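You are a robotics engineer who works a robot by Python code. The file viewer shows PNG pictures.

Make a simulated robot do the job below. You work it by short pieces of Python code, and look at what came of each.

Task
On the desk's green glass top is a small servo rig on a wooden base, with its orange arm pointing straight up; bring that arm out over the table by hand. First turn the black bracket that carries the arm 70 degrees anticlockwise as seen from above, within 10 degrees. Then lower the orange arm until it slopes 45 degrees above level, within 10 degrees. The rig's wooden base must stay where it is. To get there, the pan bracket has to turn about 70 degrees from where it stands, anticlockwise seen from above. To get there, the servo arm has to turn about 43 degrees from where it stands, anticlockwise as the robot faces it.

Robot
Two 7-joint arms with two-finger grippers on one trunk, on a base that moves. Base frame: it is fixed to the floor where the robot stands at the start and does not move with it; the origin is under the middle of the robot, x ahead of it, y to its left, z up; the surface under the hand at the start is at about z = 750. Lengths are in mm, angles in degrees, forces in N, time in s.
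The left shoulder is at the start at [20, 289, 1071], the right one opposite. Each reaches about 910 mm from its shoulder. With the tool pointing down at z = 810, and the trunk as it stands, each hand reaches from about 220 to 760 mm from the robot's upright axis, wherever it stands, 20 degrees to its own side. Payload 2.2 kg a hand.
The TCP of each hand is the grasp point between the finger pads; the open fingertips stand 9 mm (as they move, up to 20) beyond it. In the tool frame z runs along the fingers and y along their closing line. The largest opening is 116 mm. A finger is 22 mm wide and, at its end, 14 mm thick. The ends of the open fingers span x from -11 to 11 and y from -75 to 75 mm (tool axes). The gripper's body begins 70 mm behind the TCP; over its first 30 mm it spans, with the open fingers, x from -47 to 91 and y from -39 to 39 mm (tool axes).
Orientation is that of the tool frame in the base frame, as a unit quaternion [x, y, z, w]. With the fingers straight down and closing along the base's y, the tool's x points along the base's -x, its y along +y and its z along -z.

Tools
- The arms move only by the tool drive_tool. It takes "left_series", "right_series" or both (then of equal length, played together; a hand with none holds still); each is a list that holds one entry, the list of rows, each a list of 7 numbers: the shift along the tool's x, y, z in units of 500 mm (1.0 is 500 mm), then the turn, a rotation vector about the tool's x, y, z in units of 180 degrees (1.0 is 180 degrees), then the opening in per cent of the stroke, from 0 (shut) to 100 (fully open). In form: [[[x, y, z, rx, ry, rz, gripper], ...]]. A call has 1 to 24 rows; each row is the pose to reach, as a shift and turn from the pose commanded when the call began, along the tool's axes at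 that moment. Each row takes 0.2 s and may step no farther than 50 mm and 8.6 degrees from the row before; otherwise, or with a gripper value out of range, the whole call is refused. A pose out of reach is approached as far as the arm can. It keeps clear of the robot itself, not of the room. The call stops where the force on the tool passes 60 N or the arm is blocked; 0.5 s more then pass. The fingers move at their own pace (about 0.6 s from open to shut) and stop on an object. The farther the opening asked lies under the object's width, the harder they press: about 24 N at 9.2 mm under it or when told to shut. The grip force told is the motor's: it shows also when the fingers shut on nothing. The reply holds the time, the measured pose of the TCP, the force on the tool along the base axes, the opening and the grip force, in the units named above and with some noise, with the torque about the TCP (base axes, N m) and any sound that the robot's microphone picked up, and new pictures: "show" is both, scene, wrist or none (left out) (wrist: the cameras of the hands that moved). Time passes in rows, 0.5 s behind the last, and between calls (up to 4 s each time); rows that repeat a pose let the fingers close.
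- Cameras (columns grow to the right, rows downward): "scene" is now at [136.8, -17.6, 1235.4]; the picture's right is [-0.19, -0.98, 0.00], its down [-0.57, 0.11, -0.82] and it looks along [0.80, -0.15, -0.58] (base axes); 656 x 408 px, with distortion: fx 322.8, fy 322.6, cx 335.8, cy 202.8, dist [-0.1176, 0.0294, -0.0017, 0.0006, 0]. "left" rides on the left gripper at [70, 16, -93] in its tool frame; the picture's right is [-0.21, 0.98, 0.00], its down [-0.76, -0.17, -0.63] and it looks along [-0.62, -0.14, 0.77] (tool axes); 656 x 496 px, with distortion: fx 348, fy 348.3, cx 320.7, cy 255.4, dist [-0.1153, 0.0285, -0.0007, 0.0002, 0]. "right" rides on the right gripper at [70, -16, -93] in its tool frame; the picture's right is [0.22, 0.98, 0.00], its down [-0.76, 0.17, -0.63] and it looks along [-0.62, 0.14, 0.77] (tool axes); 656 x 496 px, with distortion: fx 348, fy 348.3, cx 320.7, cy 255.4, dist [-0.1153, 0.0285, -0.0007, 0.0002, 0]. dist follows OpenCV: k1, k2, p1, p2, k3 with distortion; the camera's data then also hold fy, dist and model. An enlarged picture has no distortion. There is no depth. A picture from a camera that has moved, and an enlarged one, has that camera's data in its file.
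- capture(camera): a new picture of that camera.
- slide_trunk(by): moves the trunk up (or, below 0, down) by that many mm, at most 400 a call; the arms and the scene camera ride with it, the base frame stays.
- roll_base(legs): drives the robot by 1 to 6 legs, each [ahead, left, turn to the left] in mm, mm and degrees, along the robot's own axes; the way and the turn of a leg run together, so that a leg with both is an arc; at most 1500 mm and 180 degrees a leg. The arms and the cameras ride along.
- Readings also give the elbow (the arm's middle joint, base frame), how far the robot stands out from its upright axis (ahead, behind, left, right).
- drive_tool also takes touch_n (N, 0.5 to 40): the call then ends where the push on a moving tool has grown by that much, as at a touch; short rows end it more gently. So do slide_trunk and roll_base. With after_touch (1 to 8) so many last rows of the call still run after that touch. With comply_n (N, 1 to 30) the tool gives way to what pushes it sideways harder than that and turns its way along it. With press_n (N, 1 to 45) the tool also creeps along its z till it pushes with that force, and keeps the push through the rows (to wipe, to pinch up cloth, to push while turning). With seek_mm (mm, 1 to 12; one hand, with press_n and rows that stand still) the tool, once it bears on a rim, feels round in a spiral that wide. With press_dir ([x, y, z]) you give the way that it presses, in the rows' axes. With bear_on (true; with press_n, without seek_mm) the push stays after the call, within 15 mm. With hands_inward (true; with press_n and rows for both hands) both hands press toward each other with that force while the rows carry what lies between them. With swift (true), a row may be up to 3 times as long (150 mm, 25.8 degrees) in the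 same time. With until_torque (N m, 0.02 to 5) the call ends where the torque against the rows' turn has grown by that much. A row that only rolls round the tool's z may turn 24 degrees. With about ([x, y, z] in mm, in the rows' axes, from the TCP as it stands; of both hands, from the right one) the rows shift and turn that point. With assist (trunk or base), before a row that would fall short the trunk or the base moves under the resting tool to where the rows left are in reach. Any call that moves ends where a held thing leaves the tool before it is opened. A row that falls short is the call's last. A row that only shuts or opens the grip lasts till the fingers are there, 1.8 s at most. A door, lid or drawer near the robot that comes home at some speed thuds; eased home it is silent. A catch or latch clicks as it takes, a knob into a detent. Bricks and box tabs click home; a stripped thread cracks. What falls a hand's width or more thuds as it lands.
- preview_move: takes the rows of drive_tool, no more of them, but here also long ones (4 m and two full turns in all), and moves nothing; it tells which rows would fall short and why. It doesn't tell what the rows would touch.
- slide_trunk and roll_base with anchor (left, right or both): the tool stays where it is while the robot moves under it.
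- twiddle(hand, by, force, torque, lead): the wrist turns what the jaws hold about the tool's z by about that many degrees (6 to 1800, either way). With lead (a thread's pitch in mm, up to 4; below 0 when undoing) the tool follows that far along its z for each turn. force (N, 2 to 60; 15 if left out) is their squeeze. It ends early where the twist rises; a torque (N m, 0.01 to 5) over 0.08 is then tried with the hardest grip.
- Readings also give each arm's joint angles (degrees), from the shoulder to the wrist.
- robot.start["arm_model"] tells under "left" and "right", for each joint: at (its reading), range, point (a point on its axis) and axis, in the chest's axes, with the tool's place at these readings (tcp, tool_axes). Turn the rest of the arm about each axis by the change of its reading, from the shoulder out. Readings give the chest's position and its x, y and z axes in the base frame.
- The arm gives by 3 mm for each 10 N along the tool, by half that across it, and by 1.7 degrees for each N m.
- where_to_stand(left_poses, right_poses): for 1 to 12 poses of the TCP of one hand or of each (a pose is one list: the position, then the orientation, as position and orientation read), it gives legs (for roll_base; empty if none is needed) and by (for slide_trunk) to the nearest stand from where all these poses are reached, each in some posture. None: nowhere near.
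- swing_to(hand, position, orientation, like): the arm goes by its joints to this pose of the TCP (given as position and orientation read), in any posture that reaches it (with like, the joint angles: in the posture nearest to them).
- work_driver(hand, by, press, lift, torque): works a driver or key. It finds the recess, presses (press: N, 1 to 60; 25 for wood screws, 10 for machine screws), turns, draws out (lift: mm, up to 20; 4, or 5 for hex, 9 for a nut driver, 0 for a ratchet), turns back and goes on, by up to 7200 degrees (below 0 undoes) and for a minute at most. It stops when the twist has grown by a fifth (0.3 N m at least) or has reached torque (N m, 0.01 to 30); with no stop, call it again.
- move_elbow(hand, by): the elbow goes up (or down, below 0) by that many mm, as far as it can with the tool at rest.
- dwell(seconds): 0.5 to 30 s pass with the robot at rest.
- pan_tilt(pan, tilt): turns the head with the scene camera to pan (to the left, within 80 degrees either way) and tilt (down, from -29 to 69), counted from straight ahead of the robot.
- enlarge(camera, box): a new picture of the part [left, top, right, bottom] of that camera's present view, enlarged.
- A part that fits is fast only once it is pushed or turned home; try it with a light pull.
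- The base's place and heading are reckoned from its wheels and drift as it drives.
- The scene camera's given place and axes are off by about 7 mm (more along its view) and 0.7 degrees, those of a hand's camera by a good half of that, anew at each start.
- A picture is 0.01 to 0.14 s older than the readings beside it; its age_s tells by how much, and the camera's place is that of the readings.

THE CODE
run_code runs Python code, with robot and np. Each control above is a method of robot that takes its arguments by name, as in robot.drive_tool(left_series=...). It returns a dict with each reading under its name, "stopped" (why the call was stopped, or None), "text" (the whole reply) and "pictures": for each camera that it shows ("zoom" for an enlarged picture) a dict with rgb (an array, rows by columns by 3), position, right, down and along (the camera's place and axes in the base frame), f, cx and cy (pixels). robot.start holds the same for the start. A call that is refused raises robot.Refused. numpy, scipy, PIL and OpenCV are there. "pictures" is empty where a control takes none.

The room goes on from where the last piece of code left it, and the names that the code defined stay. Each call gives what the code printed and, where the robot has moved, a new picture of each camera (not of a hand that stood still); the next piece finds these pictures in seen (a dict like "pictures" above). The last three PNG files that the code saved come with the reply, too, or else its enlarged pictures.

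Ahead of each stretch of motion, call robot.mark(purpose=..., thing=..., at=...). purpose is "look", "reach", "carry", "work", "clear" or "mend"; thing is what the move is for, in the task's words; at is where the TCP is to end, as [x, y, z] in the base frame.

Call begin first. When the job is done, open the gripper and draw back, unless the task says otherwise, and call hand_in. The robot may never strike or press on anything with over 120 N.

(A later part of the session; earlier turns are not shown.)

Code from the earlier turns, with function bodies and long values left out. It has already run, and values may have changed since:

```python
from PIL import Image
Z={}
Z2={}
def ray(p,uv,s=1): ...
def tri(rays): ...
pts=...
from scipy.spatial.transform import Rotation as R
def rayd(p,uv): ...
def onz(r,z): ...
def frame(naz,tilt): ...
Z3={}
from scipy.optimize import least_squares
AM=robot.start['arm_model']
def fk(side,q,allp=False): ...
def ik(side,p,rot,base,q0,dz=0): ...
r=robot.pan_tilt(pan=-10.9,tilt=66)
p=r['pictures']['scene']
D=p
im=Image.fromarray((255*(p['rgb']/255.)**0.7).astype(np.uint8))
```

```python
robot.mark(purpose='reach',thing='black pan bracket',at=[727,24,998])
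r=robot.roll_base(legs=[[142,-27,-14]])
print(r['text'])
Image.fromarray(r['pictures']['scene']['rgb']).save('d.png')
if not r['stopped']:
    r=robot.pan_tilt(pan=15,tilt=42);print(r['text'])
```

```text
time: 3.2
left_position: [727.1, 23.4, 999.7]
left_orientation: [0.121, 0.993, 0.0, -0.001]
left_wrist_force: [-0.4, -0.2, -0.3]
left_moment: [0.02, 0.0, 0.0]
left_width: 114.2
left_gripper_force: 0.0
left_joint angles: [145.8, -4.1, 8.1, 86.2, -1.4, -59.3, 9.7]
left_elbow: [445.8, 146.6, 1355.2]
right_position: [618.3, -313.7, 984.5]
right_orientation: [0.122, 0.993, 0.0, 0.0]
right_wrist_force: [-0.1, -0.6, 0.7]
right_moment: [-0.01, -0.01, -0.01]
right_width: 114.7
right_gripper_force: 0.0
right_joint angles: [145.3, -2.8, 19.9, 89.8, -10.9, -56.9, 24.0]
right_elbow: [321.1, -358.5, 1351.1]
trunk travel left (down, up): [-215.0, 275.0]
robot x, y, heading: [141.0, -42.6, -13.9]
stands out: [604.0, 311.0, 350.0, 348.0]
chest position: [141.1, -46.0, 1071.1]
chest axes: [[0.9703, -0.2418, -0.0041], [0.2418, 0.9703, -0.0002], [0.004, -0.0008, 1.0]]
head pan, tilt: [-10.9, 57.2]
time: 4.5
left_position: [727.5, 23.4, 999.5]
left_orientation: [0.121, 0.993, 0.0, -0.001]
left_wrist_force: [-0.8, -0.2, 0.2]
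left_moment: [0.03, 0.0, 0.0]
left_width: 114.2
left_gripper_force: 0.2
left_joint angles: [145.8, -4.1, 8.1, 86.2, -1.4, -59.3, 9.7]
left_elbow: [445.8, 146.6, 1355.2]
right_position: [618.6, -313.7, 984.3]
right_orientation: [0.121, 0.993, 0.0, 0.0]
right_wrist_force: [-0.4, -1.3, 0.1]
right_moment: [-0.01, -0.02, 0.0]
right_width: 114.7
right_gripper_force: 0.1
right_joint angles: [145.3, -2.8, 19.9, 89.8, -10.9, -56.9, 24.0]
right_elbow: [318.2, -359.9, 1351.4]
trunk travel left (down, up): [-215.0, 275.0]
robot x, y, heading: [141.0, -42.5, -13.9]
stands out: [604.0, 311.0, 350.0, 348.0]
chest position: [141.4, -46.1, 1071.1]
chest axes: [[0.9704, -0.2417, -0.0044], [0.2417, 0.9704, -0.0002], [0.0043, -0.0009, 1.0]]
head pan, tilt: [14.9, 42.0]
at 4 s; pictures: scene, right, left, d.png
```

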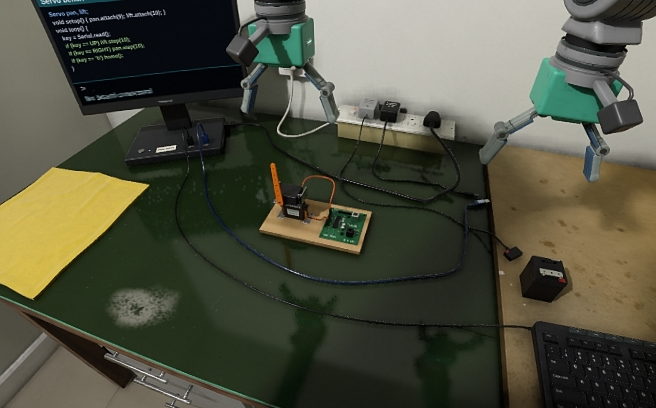

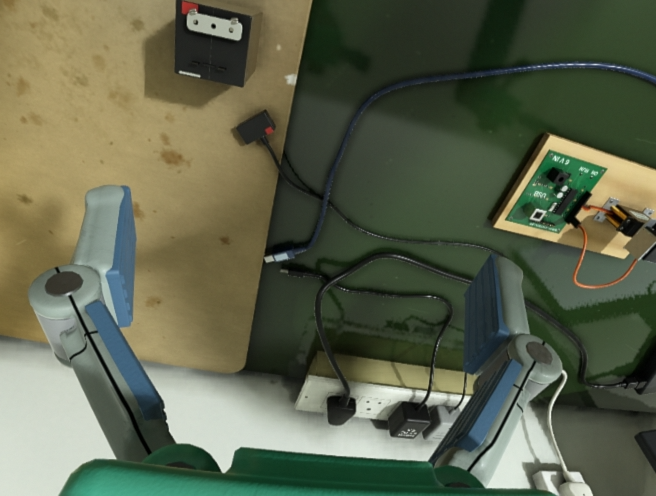

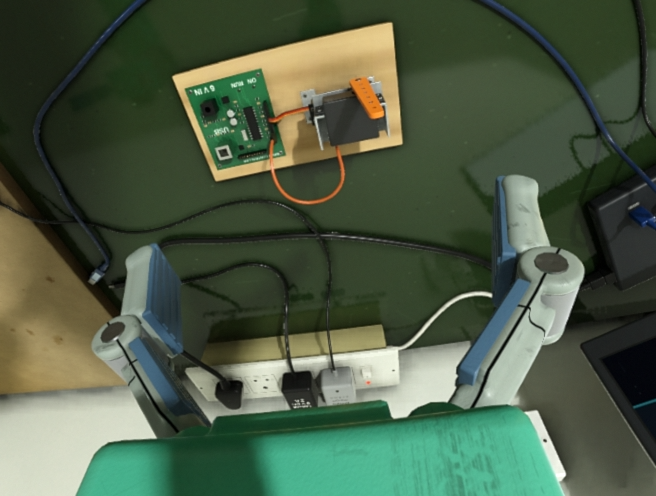

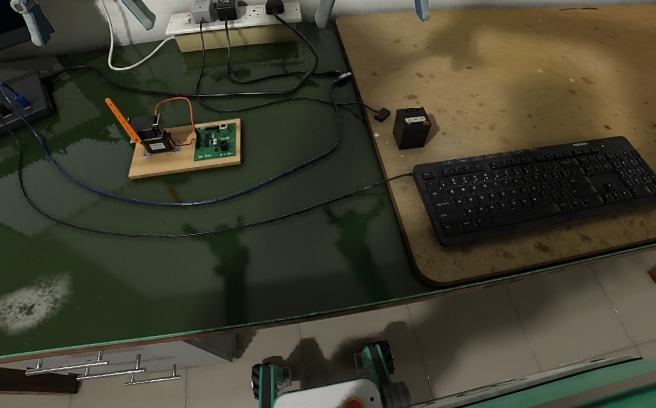

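```python
st=r
def zoom(cam,box,name=None):
    r=robot.enlarge(camera=cam,box=box)
    p=r['pictures']['zoom']
    im=Image.fromarray(p['rgb']); im=im.resize((im.width*2,im.height*2),Image.LANCZOS); im.save(name or f'z_{cam}.png')
    return p
Z4={c:zoom(c,b) for c,b in [('scene',[250,158,380,260]),('left',[290,62,410,156]),('right',[485,130,656,295])]}
for c,p in Z4.items(): print(c,{a:(b if a!='rgb' else b.shape) for a,b in p.items()})
```

```text
scene {'position': array([ 270.3,  -53.3, 1224.1]), 'right': array([ 0.0166, -0.9999, -0.001 ]), 'down': array([-0.6725, -0.0104, -0.74  ]), 'along': array([ 0.7399,  0.0129, -0.6726]), 'f': 1286.4, 'cx': 412.6, 'cy': 180.1, 'age_s': 0.04, 'rgb': (412, 656, 3)}
left {'position': array([ 663.8,   55.4, 1091.8]), 'right': array([ 0.444 ,  0.896 , -0.0009]), 'down': array([ 0.6957, -0.3441,  0.6306]), 'along': array([ 0.5647, -0.2806, -0.7761]), 'f': 1725.9, 'cx': 176.0, 'cy': 999.0, 'age_s': 0.034, 'rgb': (502, 656, 3)}
right {'position': array([ 545.8, -312.2, 1080.5]), 'right': array([0.027 , 0.9996, 0.0015]), 'down': array([ 0.7756, -0.0219,  0.6309]), 'along': array([ 0.6307, -0.0158, -0.7759]), 'f': 953.7, 'cx': -389.4, 'cy': 380.9, 'age_s': 0.025, 'rgb': (502, 656, 3)}
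at 4 s; pictures: z_scene.png, z_left.png, z_right.png
```

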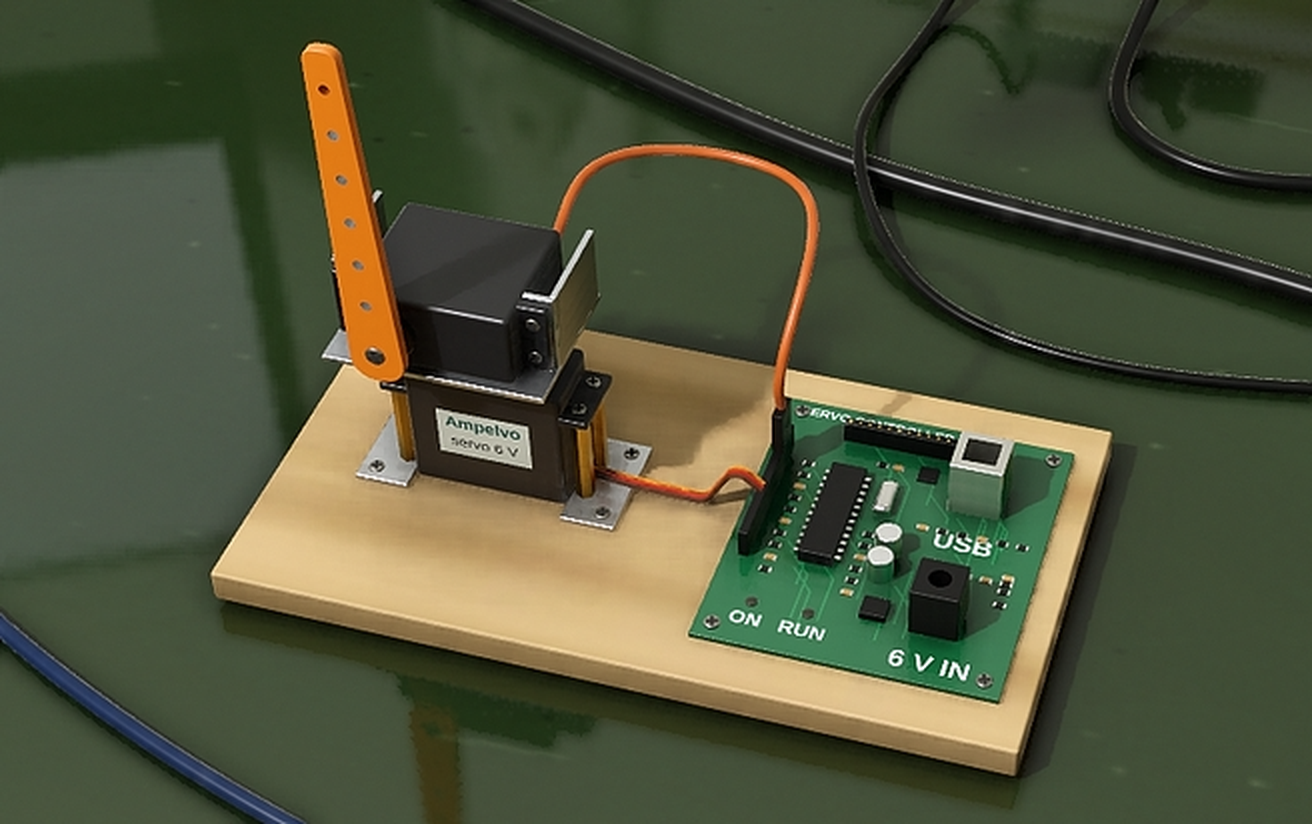

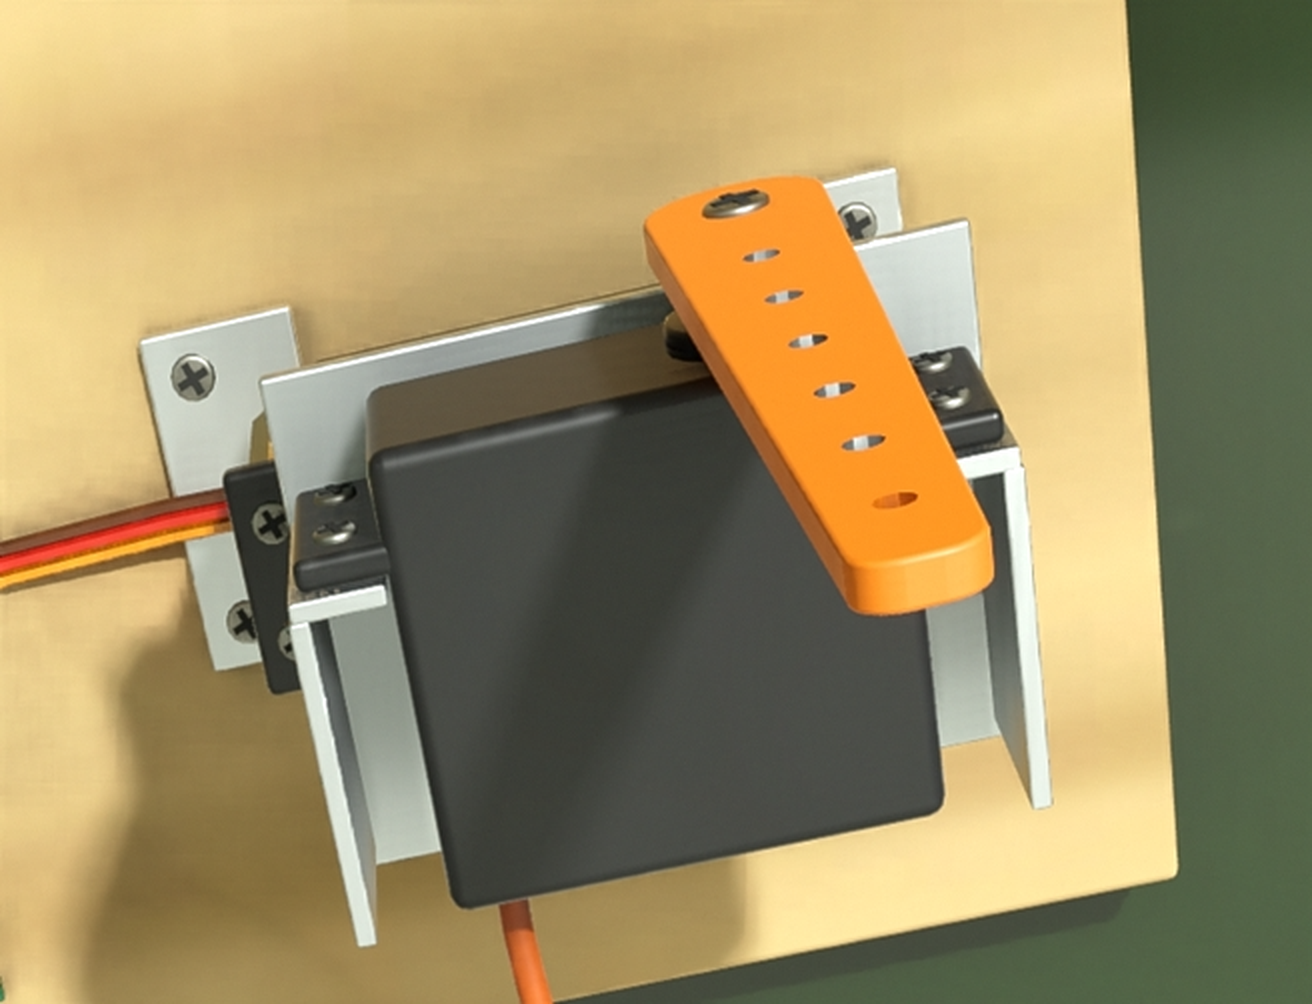

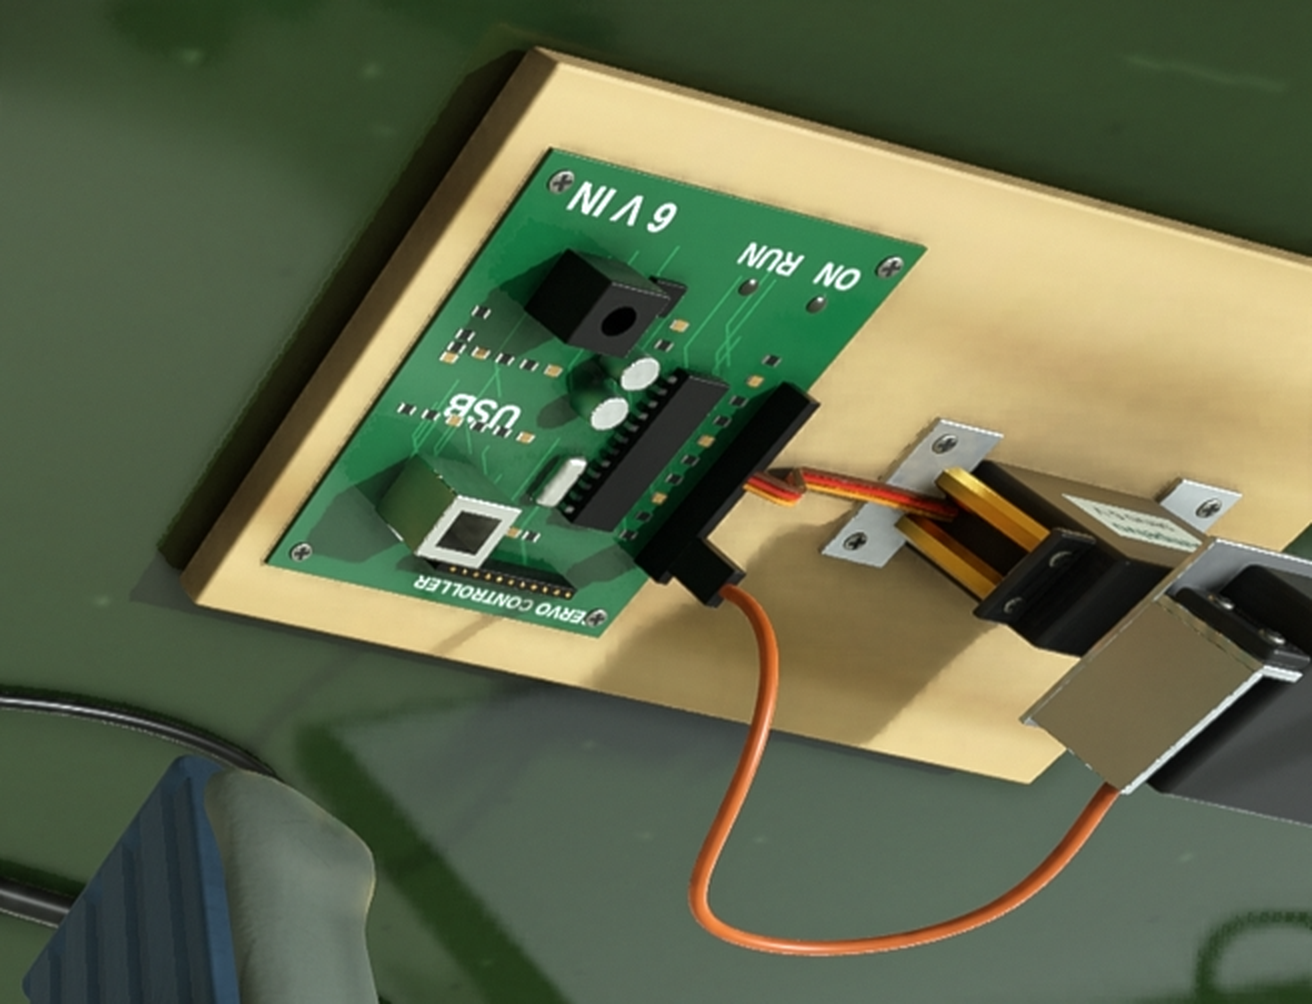

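```python
OBS=[] # (name, cam, viewid, stand, pic, uv(2x))
def add(pic,cam,vid,stand,d):
    for k,uv in d.items(): OBS.append((k,cam,vid,stand,pic,uv))
for k,v in pts.items():
    if k in('svFR','tip','svBR','svBL'): continue
    for c,uv in v.items(): add(Z2[c],c,c+'0',0,{k:uv})
add(Z2['scene'],'scene','scene0',0,dict(pFL=(956,787),pBL=(1028,542),tip=(402,100)))
add(Z2['left'],'left','left0',0,dict(footBL=(912,213),bBL=(1121,431),tip=(541,910)))
add(Z['scene'],'scene','scene0',0,dict(bFL=(264,686),bFR=(1090,722),bBR=(1131,448),pFR=(1045,666),pBR=(1079,478)))
add(Z3['right'],'right','right0',0,dict(pFR=(608,282),pFL=(1014,455),pBR=(355,648),pBL=(733,790),bFR=(597,143),bBR=(238,682)))
add(Z3['left'],'left','left0',0,dict(pFR=(164,352),pFL=(520,360),bFR=(76,270),bFL=(1170,298)))
add(Z4['scene'],'scene','scene1',1,dict(armscrew=(374,355),h1=(365,306),h2=(358,265),h5=(332,135),h6=(323,89),tip=(320,48),footFL=(377,465),footFR=(602,512),footBR=(631,453),plateFR=(546,397),plateFL=(322,356),wallRfront=(552,299),wallRback=(593,231),labTL=(435,408),labTR=(528,427),labBL=(441,449),labBR=(532,468),pFL=(711,622),pFR=(984,680),pBR=(1053,460),pBL=(803,411),bFL=(211,574),bFR=(1020,751),bBR=(1112,432)))
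add(Z4['left'],'left','left1',1,dict(armscrew=(735,202),h1=(761,256),h2=(784,297),h5=(863,442),h6=(895,500),tip=(920,562),footFL=(856,222),footFR=(193,377),footBR=(247,621),plateFR=(261,381),plateFL=(968,222),wallRfront=(289,604),wallRback=(358,946),wallLfront=(1018,447),wallLback=(1053,805),bBL=(1178,878)))
add(Z4['right'],'right','right1',1,dict(pFR=(561,182),pFL=(889,267),pBR=(300,552),pBL=(596,617),bFR=(556,64),bBR=(197,604),bBL=(1030,784),footFR=(945,443),footBR=(855,541),footFL=(1209,508),plateFR=(1216,541),wallRback=(1124,792),wallRfront=(1265,667)))
from scipy.sparse import lil_matrix
def corr(pic,m,v=np.zeros(6),od=None):
    A=np.c_[pic['right'],pic['down'],pic['along']];o=np.array(pic['position'],float)
    o=o+A@(m[:3]+v[:3]);A=A@R.from_rotvec(np.radians(m[3:]+v[3:])).as_matrix()
    if od is not None:
        Rz=R.from_euler('z',od[2],degrees=True).as_matrix();o=Rz@o+np.r_[od[:2],0];A=Rz@A
    return o,A
def bundle():
    names=sorted({o[0] for o in OBS if len({q[2] for q in OBS if q[0]==o[0]})>1});vids=sorted({o[2] for o in OBS});cams=['scene','left','right']
    ob=[o for o in OBS if o[0] in names]
    X0=np.array([tri([ray(o[4],o[5],2) for o in ob if o[0]==n])[0] for n in names])
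    n=len(names)*3
    def un(x): return x[:n].reshape(-1,3),x[n:n+18].reshape(3,6),x[n+18:n+21],x[n+21:].reshape(-1,6)
    sm=np.array([[3.5,3.5,6,.45,.45,.45],[2,2,3.5,.25,.25,.25],[2,2,3.5,.25,.25,.25]])
    def f(x):
        X,M,od,V=un(x);res=[];cache={}
        for k,c,vid,stand,pic,uv in ob:
            if vid not in cache: cache[vid]=corr(pic,M[cams.index(c)],V[vids.index(vid)],od if stand==0 else None)
            o,A=cache[vid];q=A.T@(X[names.index(k)]-o)
            res+= [(2*(pic['cx']+pic['f']*q[0]/q[2])+.5-uv[0])/2,(2*(pic['cy']+pic['f']*q[1]/q[2])+.5-uv[1])/2]
        return np.r_[res,(M/sm).ravel(),od/[3,3,.4],(V/[.8,.8,.8,.08,.08,.08]).ravel()]
    s=least_squares(f,np.r_[X0.ravel(),np.zeros(21+6*len(vids))],loss='soft_l1',f_scale=2)
    X,M,od,V=un(s.x);C=np.sqrt(np.diag(np.linalg.inv(s.jac.T@s.jac)))
    print('rms',np.sqrt(np.mean(s.fun[:2*len(ob)]**2)).round(2),'\nM',M.round(2),'od',od.round(2),'sd',C[:3].round(1))
    return dict(zip(names,X)),dict(zip(cams,M)),dict(zip(vids,V))
PX,MM,VV=bundle()
for k,v in PX.items(): print(k,v.round(1))
az=lambda d: np.degrees(np.arctan2(d[1],d[0]))
for a,b in [('bFL','bFR'),('plateFL','plateFR'),('wallLback','wallRback'),('wallLfront','wallRfront'),('footFL','footFR'),('bBR','bFR')]:
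    d=PX[a]-PX[b];print(a,az(d).round(1),np.linalg.norm(d).round(1))
```

```text
rms 0.48 
M [[ 0.66  0.92 12.95  0.6   0.22 -0.26]
 [ 0.98  1.24 -7.45 -0.17 -0.18  0.23]
 [-0.25 -1.73  0.95  0.3   0.08 -0.23]] od [-1.31  0.32 -0.22] sd [2.5 2.  3.1]
armscrew [726.4  56.6 815.8]
bBL [816.1  72.4 759.4]
bBR [ 763.9 -122.2  760.4]
bFL [710.  100.4 758.3]
bFR [657.9 -93.9 759.3]
footBR [751.5   0.9 761.7]
footFL [745.3  65.1 761.7]
footFR [730.    6.6 761.8]
h1 [726.9  57.  830.9]
h2 [727.   57.4 843. ]
h5 [727.2  58.7 879.2]
h6 [727.3  59.2 891.4]
labBL [741.3  47.4 771.5]
labBR [735.2  24.  771.6]
labTL [741.8  47.4 785.3]
labTR [735.5  23.8 785.4]
pBL [768.  -42.3 762.3]
pBR [ 751.5 -106.4  761.8]
pFL [694.  -22.5 761.9]
pFR [677.1 -86.8 762.2]
plateFL [738.2  72.1 805.2]
plateFR [723.9  17.8 805.2]
tip [728.1  59.2 900.9]
wallLback [775.4  62.4 826.4]
wallLfront [748.6  69.1 826.7]
wallRback [760.8   8.1 826.7]
wallRfront [734.5  15.3 826.7]
bFL 75.0 201.1
plateFL 75.3 56.2
wallLback 75.0 56.2
wallLfront 75.3 55.6
footFL 75.3 60.5
bBR -15.0 109.7
at 4 s; pictures: none, as the robot has not moved
```

```python
F={}
F['l1']=zoom('left',[70,235,210,365],'f1.png')
F['l2']=zoom('left',[470,165,610,295],'f2.png')
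F['r1']=zoom('right',[15,175,155,325],'f3.png')
F['r2']=zoom('right',[445,245,585,385],'f4.png')
W=Image.new('RGB',(1312,1004))
for i,k in enumerate(F): W.paste(Image.fromarray(F[k]['rgb']),((i%2)*656,(i//2)*502))
from PIL import ImageDraw
dr=ImageDraw.Draw(W)
def proj(pic,cam,X,v=np.zeros(6)):
    o,A=corr(pic,MM[cam],v);q=A.T@(np.array(X)-o);return np.array([pic['cx']+pic['f']*q[0]/q[2],pic['cy']+pic['f']*q[1]/q[2]])
for i,k in enumerate(F):
    cam='left' if k[0]=='l' else 'right';sg=-1 if k[1]=='1' else 1
    T=np.array(st[cam+'_position']);Rt=R.from_quat(st[cam+'_orientation']);w=st[cam+'_width']/2
    ps=[tuple(proj(F[k],cam,T+Rt.apply([x,sg*w,z]))+[(i%2)*656,(i//2)*502]) for x,z in [(11,-20),(11,9),(-11,9),(-11,-20)]]
    dr.line(ps,fill='red')
import os
for f in ['f1','f2','f3','f4']: os.remove(f+'.png')
W.save('w.png')
```

```text
at 4 s; pictures: w.png
```

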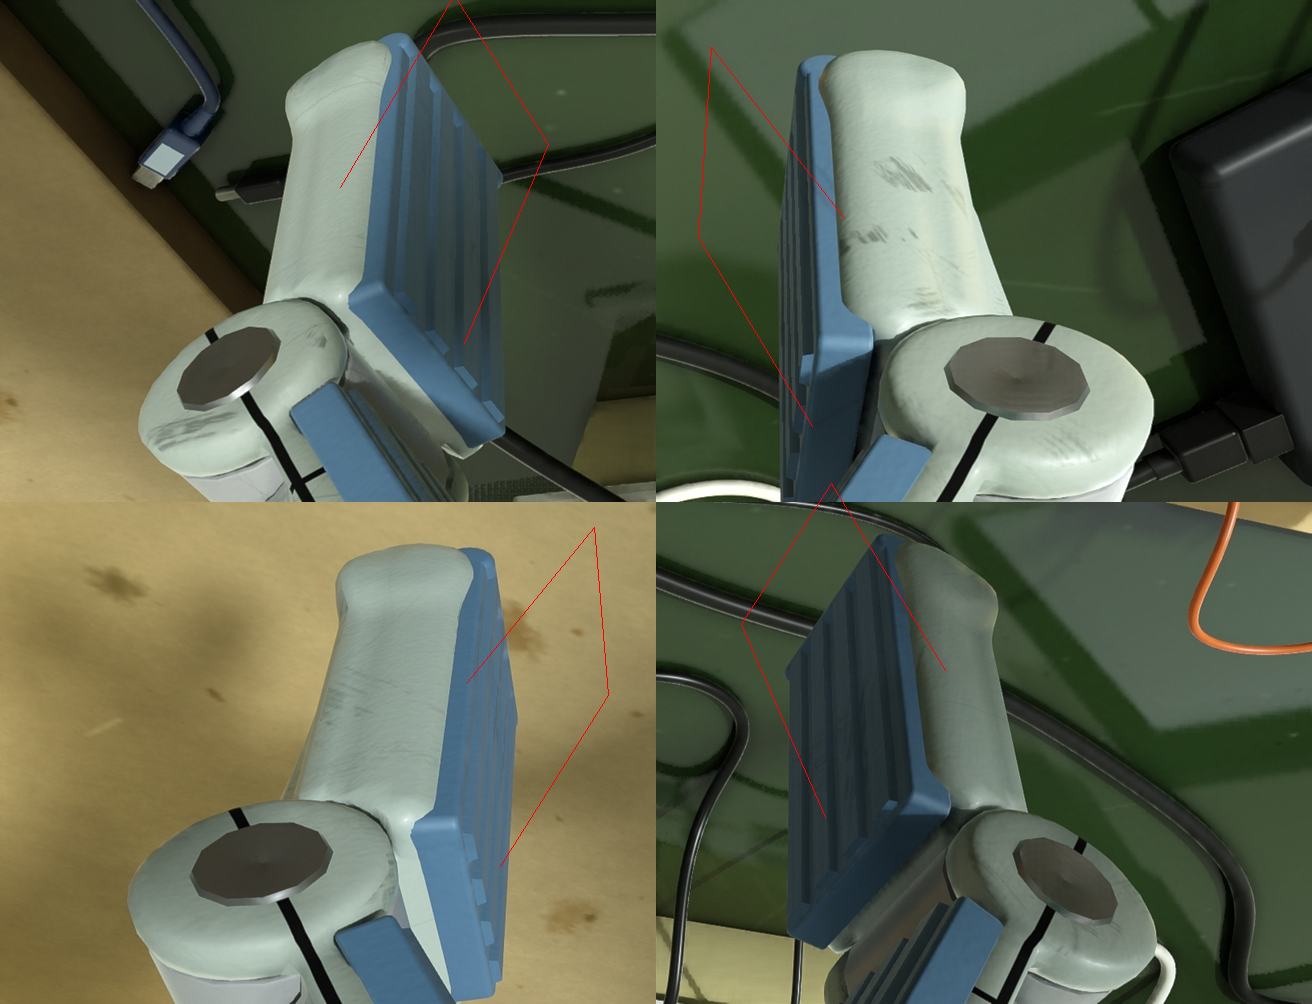

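```python
def cray(pic,cam,uv,s=2,v=np.zeros(6)):
    o,A=corr(pic,MM[cam],v);u=(uv[0]+.5)/s-.5;w=(uv[1]+.5)/s-.5
    d=A@np.array([(u-pic['cx'])/pic['f'],(w-pic['cy'])/pic['f'],1]);return o,d/np.linalg.norm(d)
for nm,cam,a,b in [('knuckle','left',(229,368),(361,378)),('knuckle','right',(262,360),(410,376)),('padtip','left',(408,35),(146,62)),('padtip','right',(491,52),(222,36)),('padheel','left',(385,285),(160,342)),('padheel','right',(458,320),(258,293))]:
    T=np.array(st[cam+'_position']);Rt=R.from_quat(st[cam+'_orientation']).inv();rs=[]
    for k,uv,m in [('1',a,-1),('2',b,1)]:
        o,d=cray(F[cam[0]+k],cam,uv,1);mm=np.array([1,m,1]);rs.append((Rt.apply(o-T)*mm,Rt.apply(d)*mm))
    print(nm,cam,tri(rs)[0].round(1),tri(rs)[1],Rt.apply(F[cam[0]+'1']['position']-T).round(1))
U=np.array([np.cos(np.radians(-15)),np.sin(np.radians(-15)),0]);L=np.array([-U[1],U[0],0]);UP=np.array([0,0,1.])
O=np.array([750.,40,0])
for k,v in PX.items(): print(k,np.round([(v-O)@U,(v-O)@L,v[2]],1))
# cable
for a,b in [((660,150),None),((805,200),None)]:
    best=min(((tri([cray(Z4['scene'],'scene',a),cray(Z4['right'],'right',b)])) for b in [(1050,870),(1000,908),(950,928),(900,940),(850,947),(800,947),(750,940),(705,915),(697,890),(705,855),(730,800),(755,745)]),key=lambda t:t[1][0]);v=best[0];print('cable',np.round([(v-O)@U,(v-O)@L,v[2]],1),best[1])
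```

```text
knuckle left [  7.2  62.2 -35.6] [0.1, 0.1] [ 69.7  15.7 -92.2]
knuckle right [  2.9  66.5 -35.4] [0.1, 0.1] [ 71.  -16.  -96.2]
padtip left [ 5.5 67.  12. ] [0.2, 0.2] [ 69.7  15.7 -92.2]
padtip right [ 0.9 71.8 15.7] [0.1, 0.1] [ 71.  -16.  -96.2]
padheel left [  5.7  52.7 -27.4] [0.1, 0.1] [ 69.7  15.7 -92.2]
padheel right [  2.3  55.9 -27.7] [0.0, 0.0] [ 71.  -16.  -96.2]
armscrew [-27.1   9.9 815.8]
bBL [ 55.5  48.4 759.4]
bBR [  55.4 -153.1  760.4]
bFL [-54.3  48.  758.3]
bFR [ -54.3 -153.1  759.3]
footBR [ 11.5 -37.4 761.7]
footFL [-11.   23.  761.7]
footFR [-10.7 -37.4 761.8]
h1 [-26.7  10.4 830.9]
h2 [-26.7  10.9 843. ]
h5 [-26.8  12.2 879.2]
h6 [-26.9  12.6 891.4]
labBL [-10.3   4.9 771.5]
labBR [-10.1 -19.3 771.6]
labTL [ -9.8   5.  785.3]
labTR [ -9.9 -19.4 785.4]
pBL [ 38.7 -74.9 762.3]
pBR [  39.3 -141.   761.8]
pFL [-37.9 -74.9 761.9]
pFR [ -37.6 -141.3  762.2]
plateFL [-19.7  28.  805.2]
plateFR [-19.5 -28.2 805.2]
tip [-26.2  12.9 900.9]
wallLback [ 18.7  28.2 826.4]
wallLfront [ -8.9  27.7 826.7]
wallRback [ 18.7 -28.1 826.7]
wallRfront [ -8.6 -27.9 826.7]
cable [ 70.  -26.9 813.9] [0.2, 0.2]
cable [ 57.4 -69.9 814.7] [1.3, 1.3]
at 4 s; pictures: none, as the robot has not moved
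```

```python
from scipy.spatial.transform import Slerp
def pose(r,h): return np.array(r[h+'_position'],float),R.from_quat(r[h+'_orientation'])
def rows(p0,R0,seq):
    return [[[float(v) for v in np.r_[R0.inv().apply(p-p0)/500,(R0.inv()*Rr).as_rotvec()/np.pi,g]] for p,Rr,g in seq]]
def ease(n):
    t=np.arange(1,n+1)/n;return 0.35*t+0.65*(3*t**2-2*t**3)
def path(p0,R0,g0,c,p1,R1,g1,n):
    sl=Slerp([0,1],R.concatenate([R0,R1]))
    return [((1-s)**2*p0+2*s*(1-s)*c+s*s*p1,sl(min(s,1)),g0+(g1-g0)*min(1,s*1.5)) for s in ease(n)]
rig=lambda u,l,z: O+U*u+L*l+UP*z
RL=frame(165,20);GL=rig(7,-0.5,825);zL=RL.apply([0,0,1]);preL=GL-zL*45
RR=frame(230,-33);GR=rig(-35,-50,779);preR=GR+UP*22
pl,Rl=pose(st,'left');pr,Rr=pose(st,'right')
sL=path(pl,Rl,100,preL-zL*45,preL,RL,72,14)
sR=path(pr,Rr,100,preR+np.array([-25,-60,110]),preR,RR,0,14)
for s,p0,R0 in((sL,pl,Rl),(sR,pr,Rr)):
    ps=np.array([p0]+[a[0] for a in s]);Rs=[R0]+[a[1] for a in s]
    print(np.linalg.norm(np.diff(ps,axis=0),axis=1).max(),max(np.degrees((a.inv()*b).magnitude()) for a,b in zip(Rs,Rs[1:])))
print(preL,preR,RR.as_matrix().round(2))
print(robot.preview_move(left_series=rows(pl,Rl,sL),right_series=rows(pr,Rr,sR))['text'])
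AX=rig(0,2,0)
def panpose(a):
    Q=R.from_euler('z',a,degrees=True);return AX+Q.apply(GL-AX),Q*RL
print(robot.preview_move(left_series=rows(pl,Rl,sL+[(*panpose(a),45) for a in (0,20,40,55,70)]),right_series=rows(pr,Rr,sR+[(GR,RR,0)]*5))['text'])
```

```text
14.800934459259288 1.875547622376758
38.34307030429812 6.695741609095546
[771.49854529  33.72184406 867.28616794] [7.03251644e+02 7.62375264e-01 8.01000000e+02] [[-0.54 -0.77  0.35]
 [-0.64  0.64  0.42]
 [-0.54  0.   -0.84]]
every row is in reach
every row is in reach
at 4 s; pictures: scene
```

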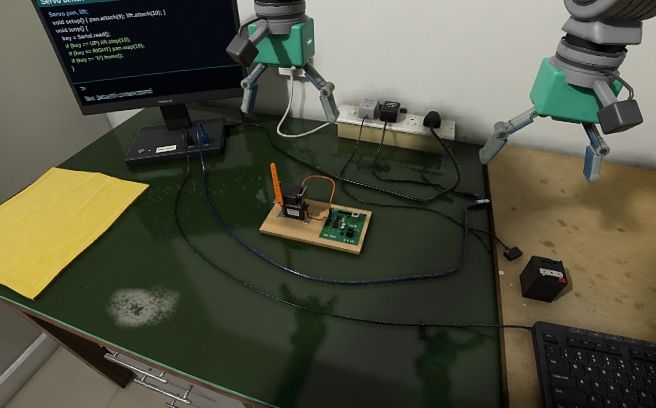

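```python
GR=rig(-37,-54,779);zR=RR.apply([0,0,1]);preR=GR+UP*12
sR=path(pr,Rr,100,preR+np.array([-35,-70,110]),preR,RR,0,14)
robot.mark(purpose='reach',thing='black pan bracket (left hand) and wooden base (right hand)',at=[float(v) for v in preL])
r=robot.drive_tool(left_series=rows(pl,Rl,sL),right_series=rows(pr,Rr,sR))
print(r['text']);st=r
Z5={'scene':zoom('scene',[230,120,420,270])}
```

```text
time: 8.3
left_position: [769.3, 34.1, 867.5]
left_orientation: [0.127, 0.977, 0.02, -0.173]
left_wrist_force: [0.3, 0.6, 0.1]
left_moment: [0.04, -0.01, 0.02]
left_width: 82.4
left_gripper_force: 0.1
left_joint angles: [117.4, -3.0, 6.2, 57.8, -2.2, -79.4, 6.1]
left_elbow: [551.6, 125.5, 1210.2]
right_position: [698.6, -1.1, 790.7]
right_orientation: [-0.404, 0.87, 0.119, 0.257]
right_wrist_force: [1.5, 0.6, -0.5]
right_moment: [-0.02, -0.02, 0.0]
right_width: 0.0
right_gripper_force: 18.4
right_joint angles: [112.9, -19.5, 38.1, 74.7, -36.0, -14.1, -4.8]
right_elbow: [431.0, -272.9, 1178.4]
left joints allow a turn about the tool's z of: [200.0, -180.0]
right joints allow a turn about the tool's z of: [20.0, -190.0]
trunk travel left (down, up): [-215.0, 275.0]
robot x, y, heading: [141.0, -42.5, -13.9]
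stands out: [719.0, 311.0, 351.0, 360.0]
chest position: [144.1, -44.0, 1068.9]
chest axes: [[0.9703, -0.2417, -0.0051], [0.2417, 0.9704, -0.0017], [0.0053, 0.0004, 1.0]]
head pan, tilt: [14.9, 42.0]
at 8 s; pictures: scene, right, left, z_scene.png
```

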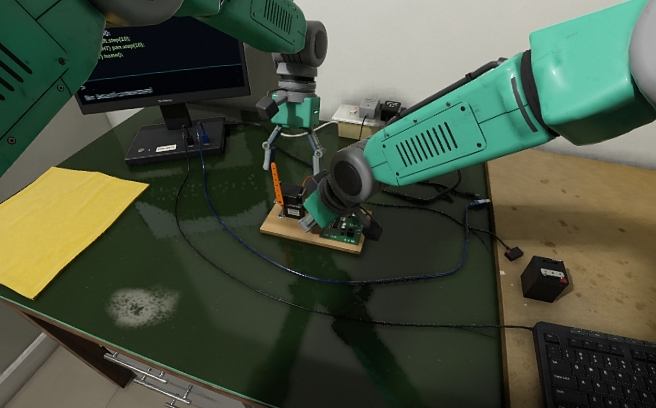

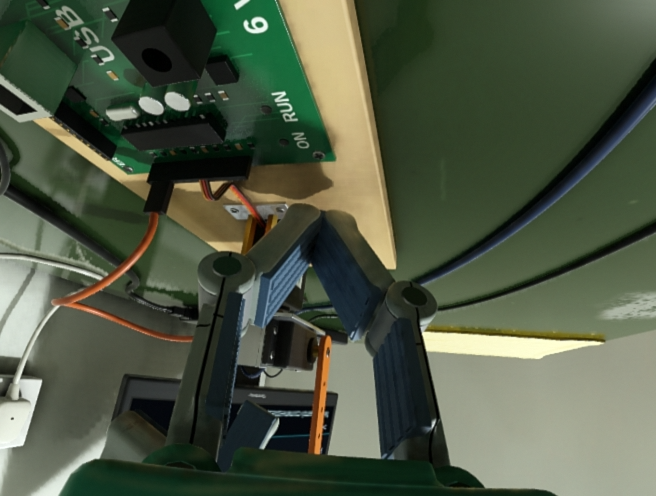

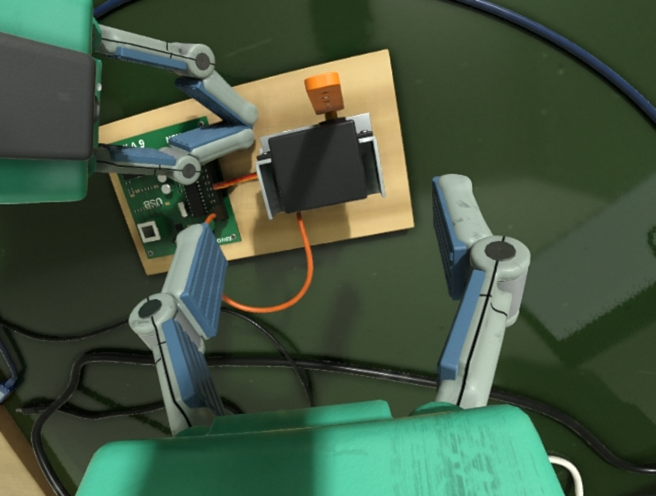

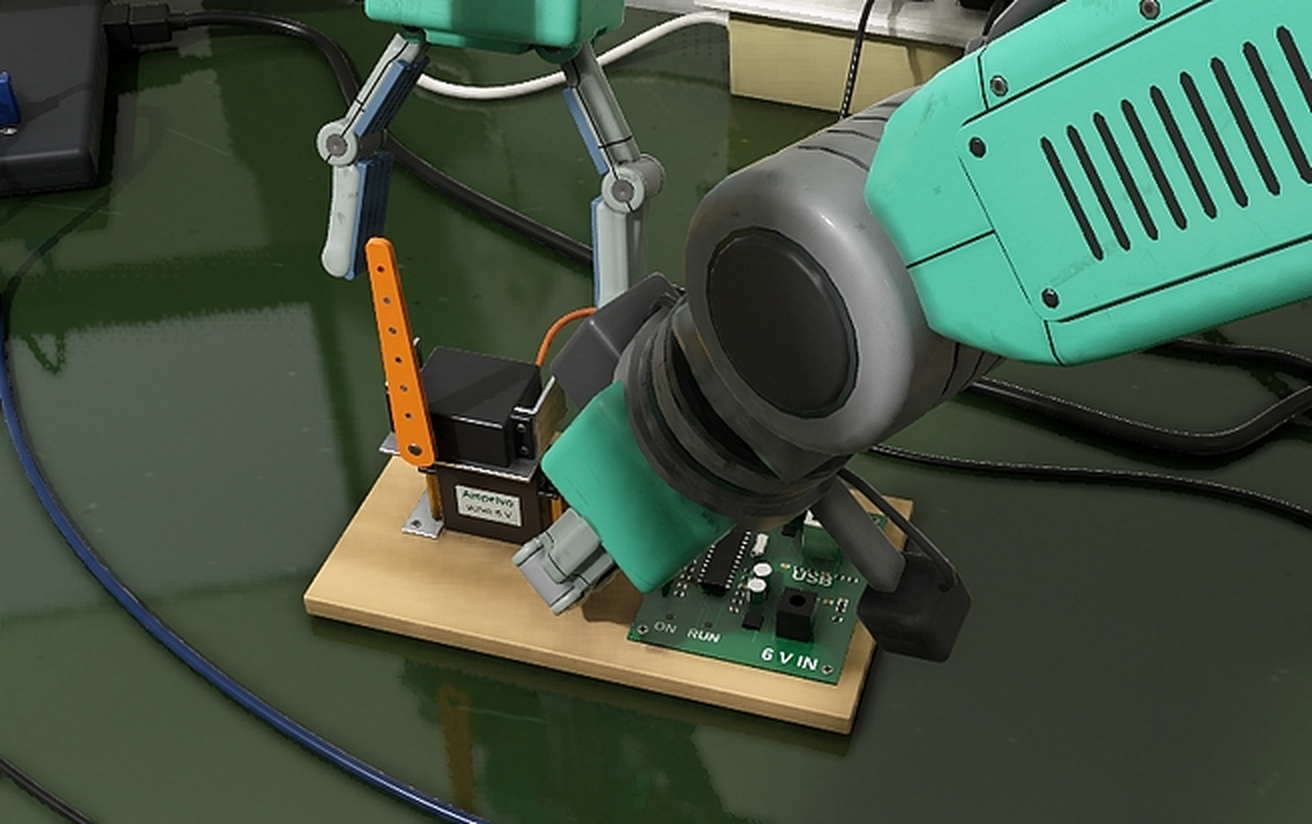

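```python
Z5['left']=zoom('left',[200,55,420,235])
Z5['right']=zoom('right',[200,140,420,400])
print(Z5['left']['position'],Z5['right']['position'],Z5['scene']['position'])
```

```text
[743.2  57.  980.1] [639.4 -97.  832.7] [ 271.6  -51.8 1223.2]
at 8 s; pictures: z_left.png, z_right.png
```

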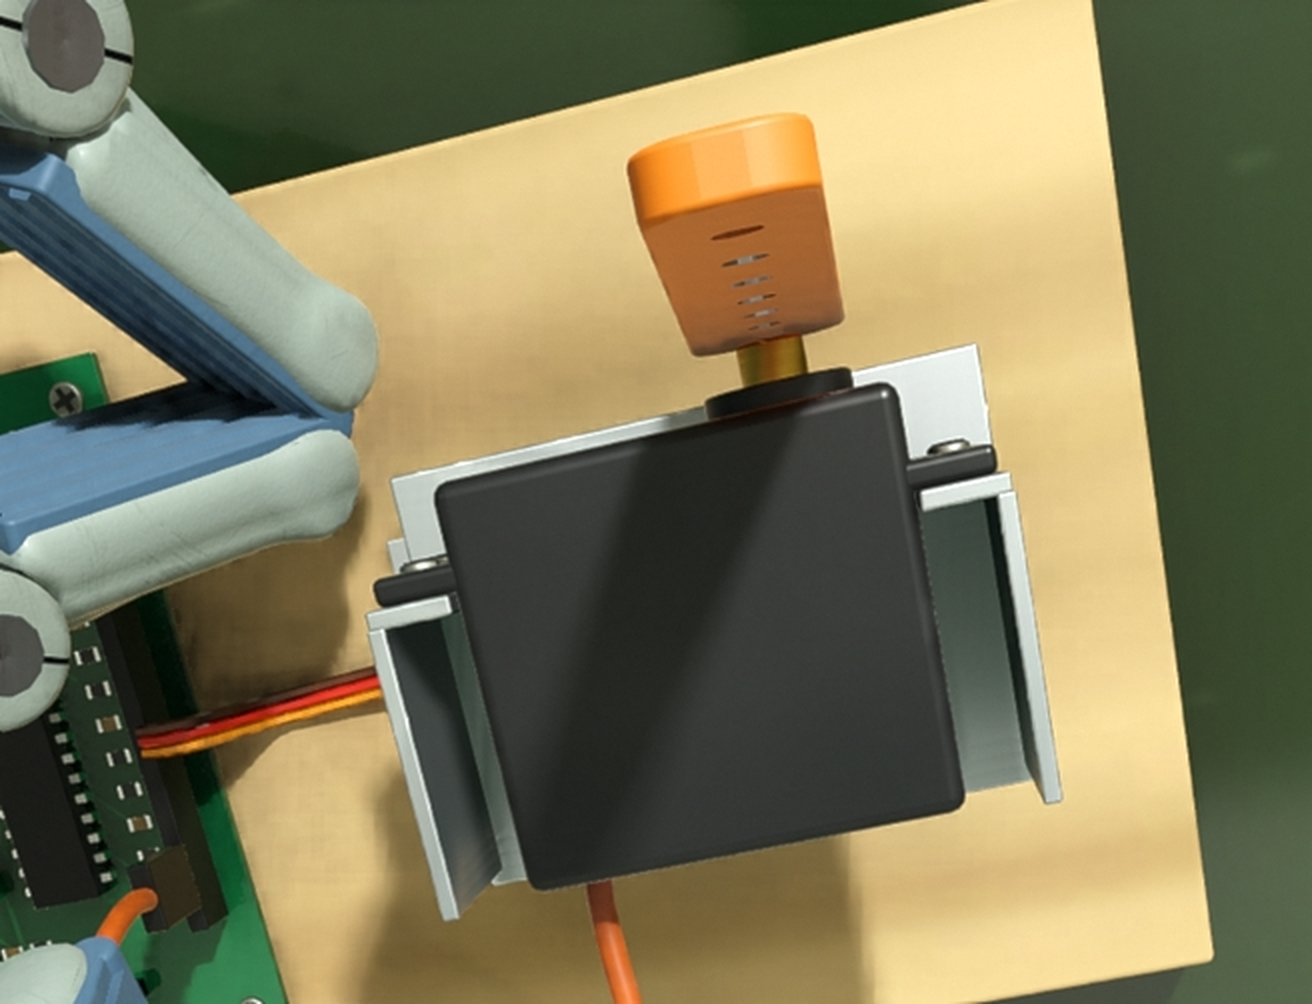

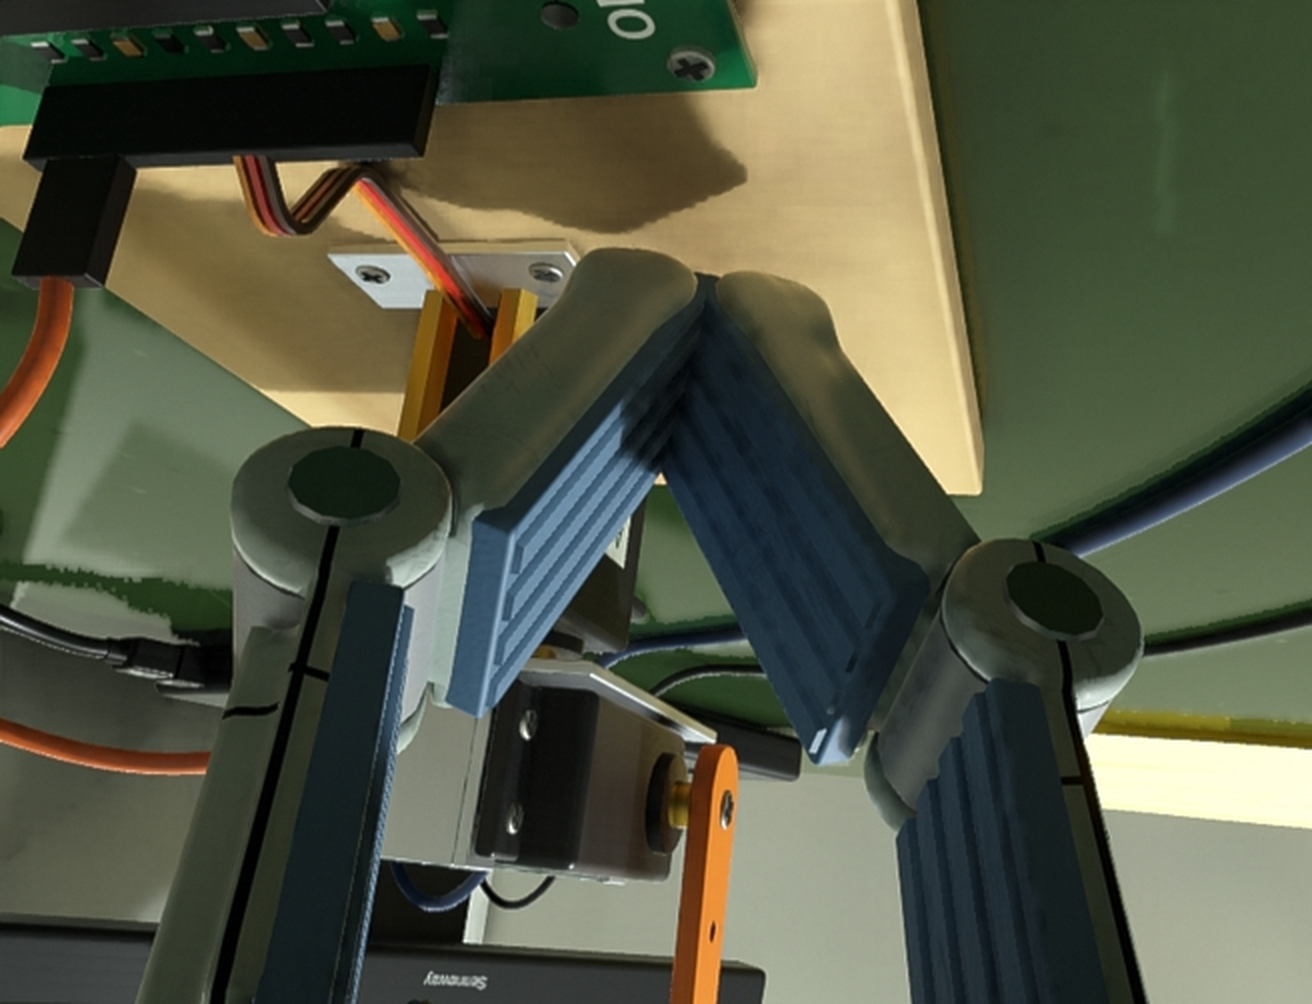

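```python
add(Z5['left'],'left','left2',1,dict(plateFR=(391,479),plateFL=(976,344),wallRfront=(366,615),wallRback=(442,920),wallLfront=(1009,473),wallLback=(1062,801),bBL=(1214,960),pFL=(66,399),tip=(716,122)))
add(Z5['right'],'right','right2',1,dict(pFL=(691,67),footFR=(546,273),footBR=(373,275),bFL=(975,495),armscrew=(728,808),h1=(713,931),plateFR=(587,672)))
PX,MM,VV=bundle()
for k,v in PX.items(): print(k,np.round([(v-O)@U,(v-O)@L,v[2]],1))
print({k:v.round(2) for k,v in VV.items()})
pl,Rl=pose(st,'left');print('cam in tool',Rl.inv().apply(Z5['left']['position']-pl).round(1),'tcp rig',(pl-O)@U,(pl-O)@L, np.degrees((Rl.inv()*RL).as_rotvec()).round(2))
o,A=corr(Z5['left'],MM['left'],VV['left2']);print(Rl.inv().apply(o-pl).round(1))
for k in ['wallLfront','wallRfront','wallLback','wallRback','tip']: print(k,Rl.inv().apply(PX[k]-pl).round(1))
v=tri([cray(Z5['right'],'right',(706,275),v=VV['right2']),cray(Z5['left'],'left',(250,410),v=VV['left2'])]);print(v)
o,d=cray(Z5['right'],'right',(553,652),v=VV['right2']); 
for l in(0,2.7): 
    t=(l-(o-O)@L)/(d@L);x=o+t*d;print('shaft front edge',(x-O)@U,l,x[2])
```

```text
rms 0.51 
M [[ 0.49  1.53 12.07  0.64  0.27 -0.14]
 [-1.56 -0.24 -9.75 -0.2  -0.14  0.32]
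 [ 0.23 -3.79 -1.08  0.23  0.17 -0.15]] od [-0.13  0.38 -0.26] sd [1.2 1.4 1.7]
armscrew [-30.    7.9 819. ]
bBL [ 52.1  46.1 763.2]
bBR [  51.9 -154.   763.6]
bFL [-57.1  45.9 762.7]
bFR [ -57.  -153.9  762.4]
footBR [  8.5 -39.  765.1]
footFL [-13.9  21.  765.3]
footFR [-13.5 -39.  765.2]
h1 [-29.6   8.4 834.1]
h2 [-29.6   8.9 846. ]
h5 [-29.8  10.1 882.1]
h6 [-29.9  10.5 894.2]
labBL [-13.2   3.  775. ]
labBR [-13. -21. 775.]
labTL [-12.7   3.1 788.7]
labTR [-12.8 -21.2 788.8]
pBL [ 35.4 -76.3 765.7]
pBR [  36. -142.  765.]
pFL [-40.6 -76.  765.1]
pFR [ -40.4 -142.2  765.3]
plateFL [-22.6  25.8 808.6]
plateFR [-22.3 -29.9 808.4]
tip [-29.4  10.8 903.9]
wallLback [ 15.6  25.9 829.7]
wallLfront [-11.7  25.6 829.8]
wallRback [ 15.6 -29.9 829.8]
wallRfront [-11.5 -29.7 829.7]
{'left0': array([-0.19,  0.33, -0.15, -0.02,  0.03,  0.06]), 'left1': array([ 0.04,  0.49, -0.09, -0.08, -0.03, -0.02]), 'left2': array([-0.08, -0.97, -0.06,  0.08, -0.01, -0.01]), 'right0': array([ 0.1 ,  0.4 , -0.81, -0.01,  0.04, -0.02]), 'right1': array([ 0.16, -0.14,  0.43,  0.  , -0.02,  0.01]), 'right2': array([-0.22, -0.77,  0.25,  0.03,  0.  , -0.  ]), 'scene0': array([-0.18, -0.02,  0.01,  0.01, -0.01,  0.03]), 'scene1': array([ 0.21,  0.1 ,  0.14,  0.01,  0.02, -0.03])}
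cam in tool [ 67.8  14.9 -95.2] tcp rig 20.169400813483847 -0.7037548046268634 [-0.34 -0.05  0.13]
[  75.1   14.9 -102. ]
wallLfront [17.  26.6 46.2]
wallRfront [ 16.8 -28.6  46.5]
wallLback [-8.7 26.8 37. ]
wallRback [ -8.6 -29.   37.2]
tip [ 59.1  11.5 -17.3]
(array([702.25710067,  -1.29979794, 772.01879187]), [1.3, 1.3])
shaft front edge -5.80581344511978 0 801.6873162631852
shaft front edge -4.719451102315524 2.7 801.2411567465945
at 8 s; pictures: none, as the robot has not moved
```

```python
robot.mark(purpose='work',thing='wooden base (hold it down)',at=[float(v) for v in preR-UP*9])
r=robot.drive_tool(right_series=rows(preR,RR,[(preR-UP*d,RR,0) for d in (2,3,3,3,3)]),press_n=12,press_dir=[float(v) for v in RR.inv().apply(-UP)],bear_on=True)
print(r['text']);st=r
```

```text
time: 9.5
left_position: [768.7, 34.0, 868.4]
left_orientation: [0.127, 0.977, 0.021, -0.173]
left_wrist_force: [-0.3, 0.2, 0.1]
left_mean force: [-0.16, 0.27, -0.09]
left_moment: [0.0, 0.03, -0.01]
left_width: 82.0
left_gripper_force: 0.1
left_joint angles: [117.2, -3.0, 6.1, 57.6, -2.2, -79.5, 6.1]
left_elbow: [551.4, 128.5, 1209.0]
right_position: [700.9, -0.6, 782.9]
right_orientation: [-0.403, 0.869, 0.121, 0.26]
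right_wrist_force: [-1.3, 0.6, 12.6]
right_mean force: [-1.48, -0.52, 13.3]
right_still pressing with: 12
right_moment: [0.05, 0.01, 0.02]
right_width: 0.0
right_gripper_force: 18.4
right_joint angles: [111.7, -19.8, 37.4, 73.9, -36.1, -13.2, -5.0]
right_elbow: [433.5, -271.2, 1174.2]
right joints allow a turn about the tool's z of: [20.0, -190.0]
trunk travel left (down, up): [-215.0, 275.0]
robot x, y, heading: [140.9, -42.5, -13.9]
stands out: [718.0, 311.0, 350.0, 361.0]
chest position: [141.9, -44.1, 1068.6]
chest axes: [[0.9704, -0.2416, -0.0036], [0.2416, 0.9704, -0.001], [0.0038, 0.0001, 1.0]]
head pan, tilt: [14.9, 42.0]
at 10 s; pictures: scene, right
```

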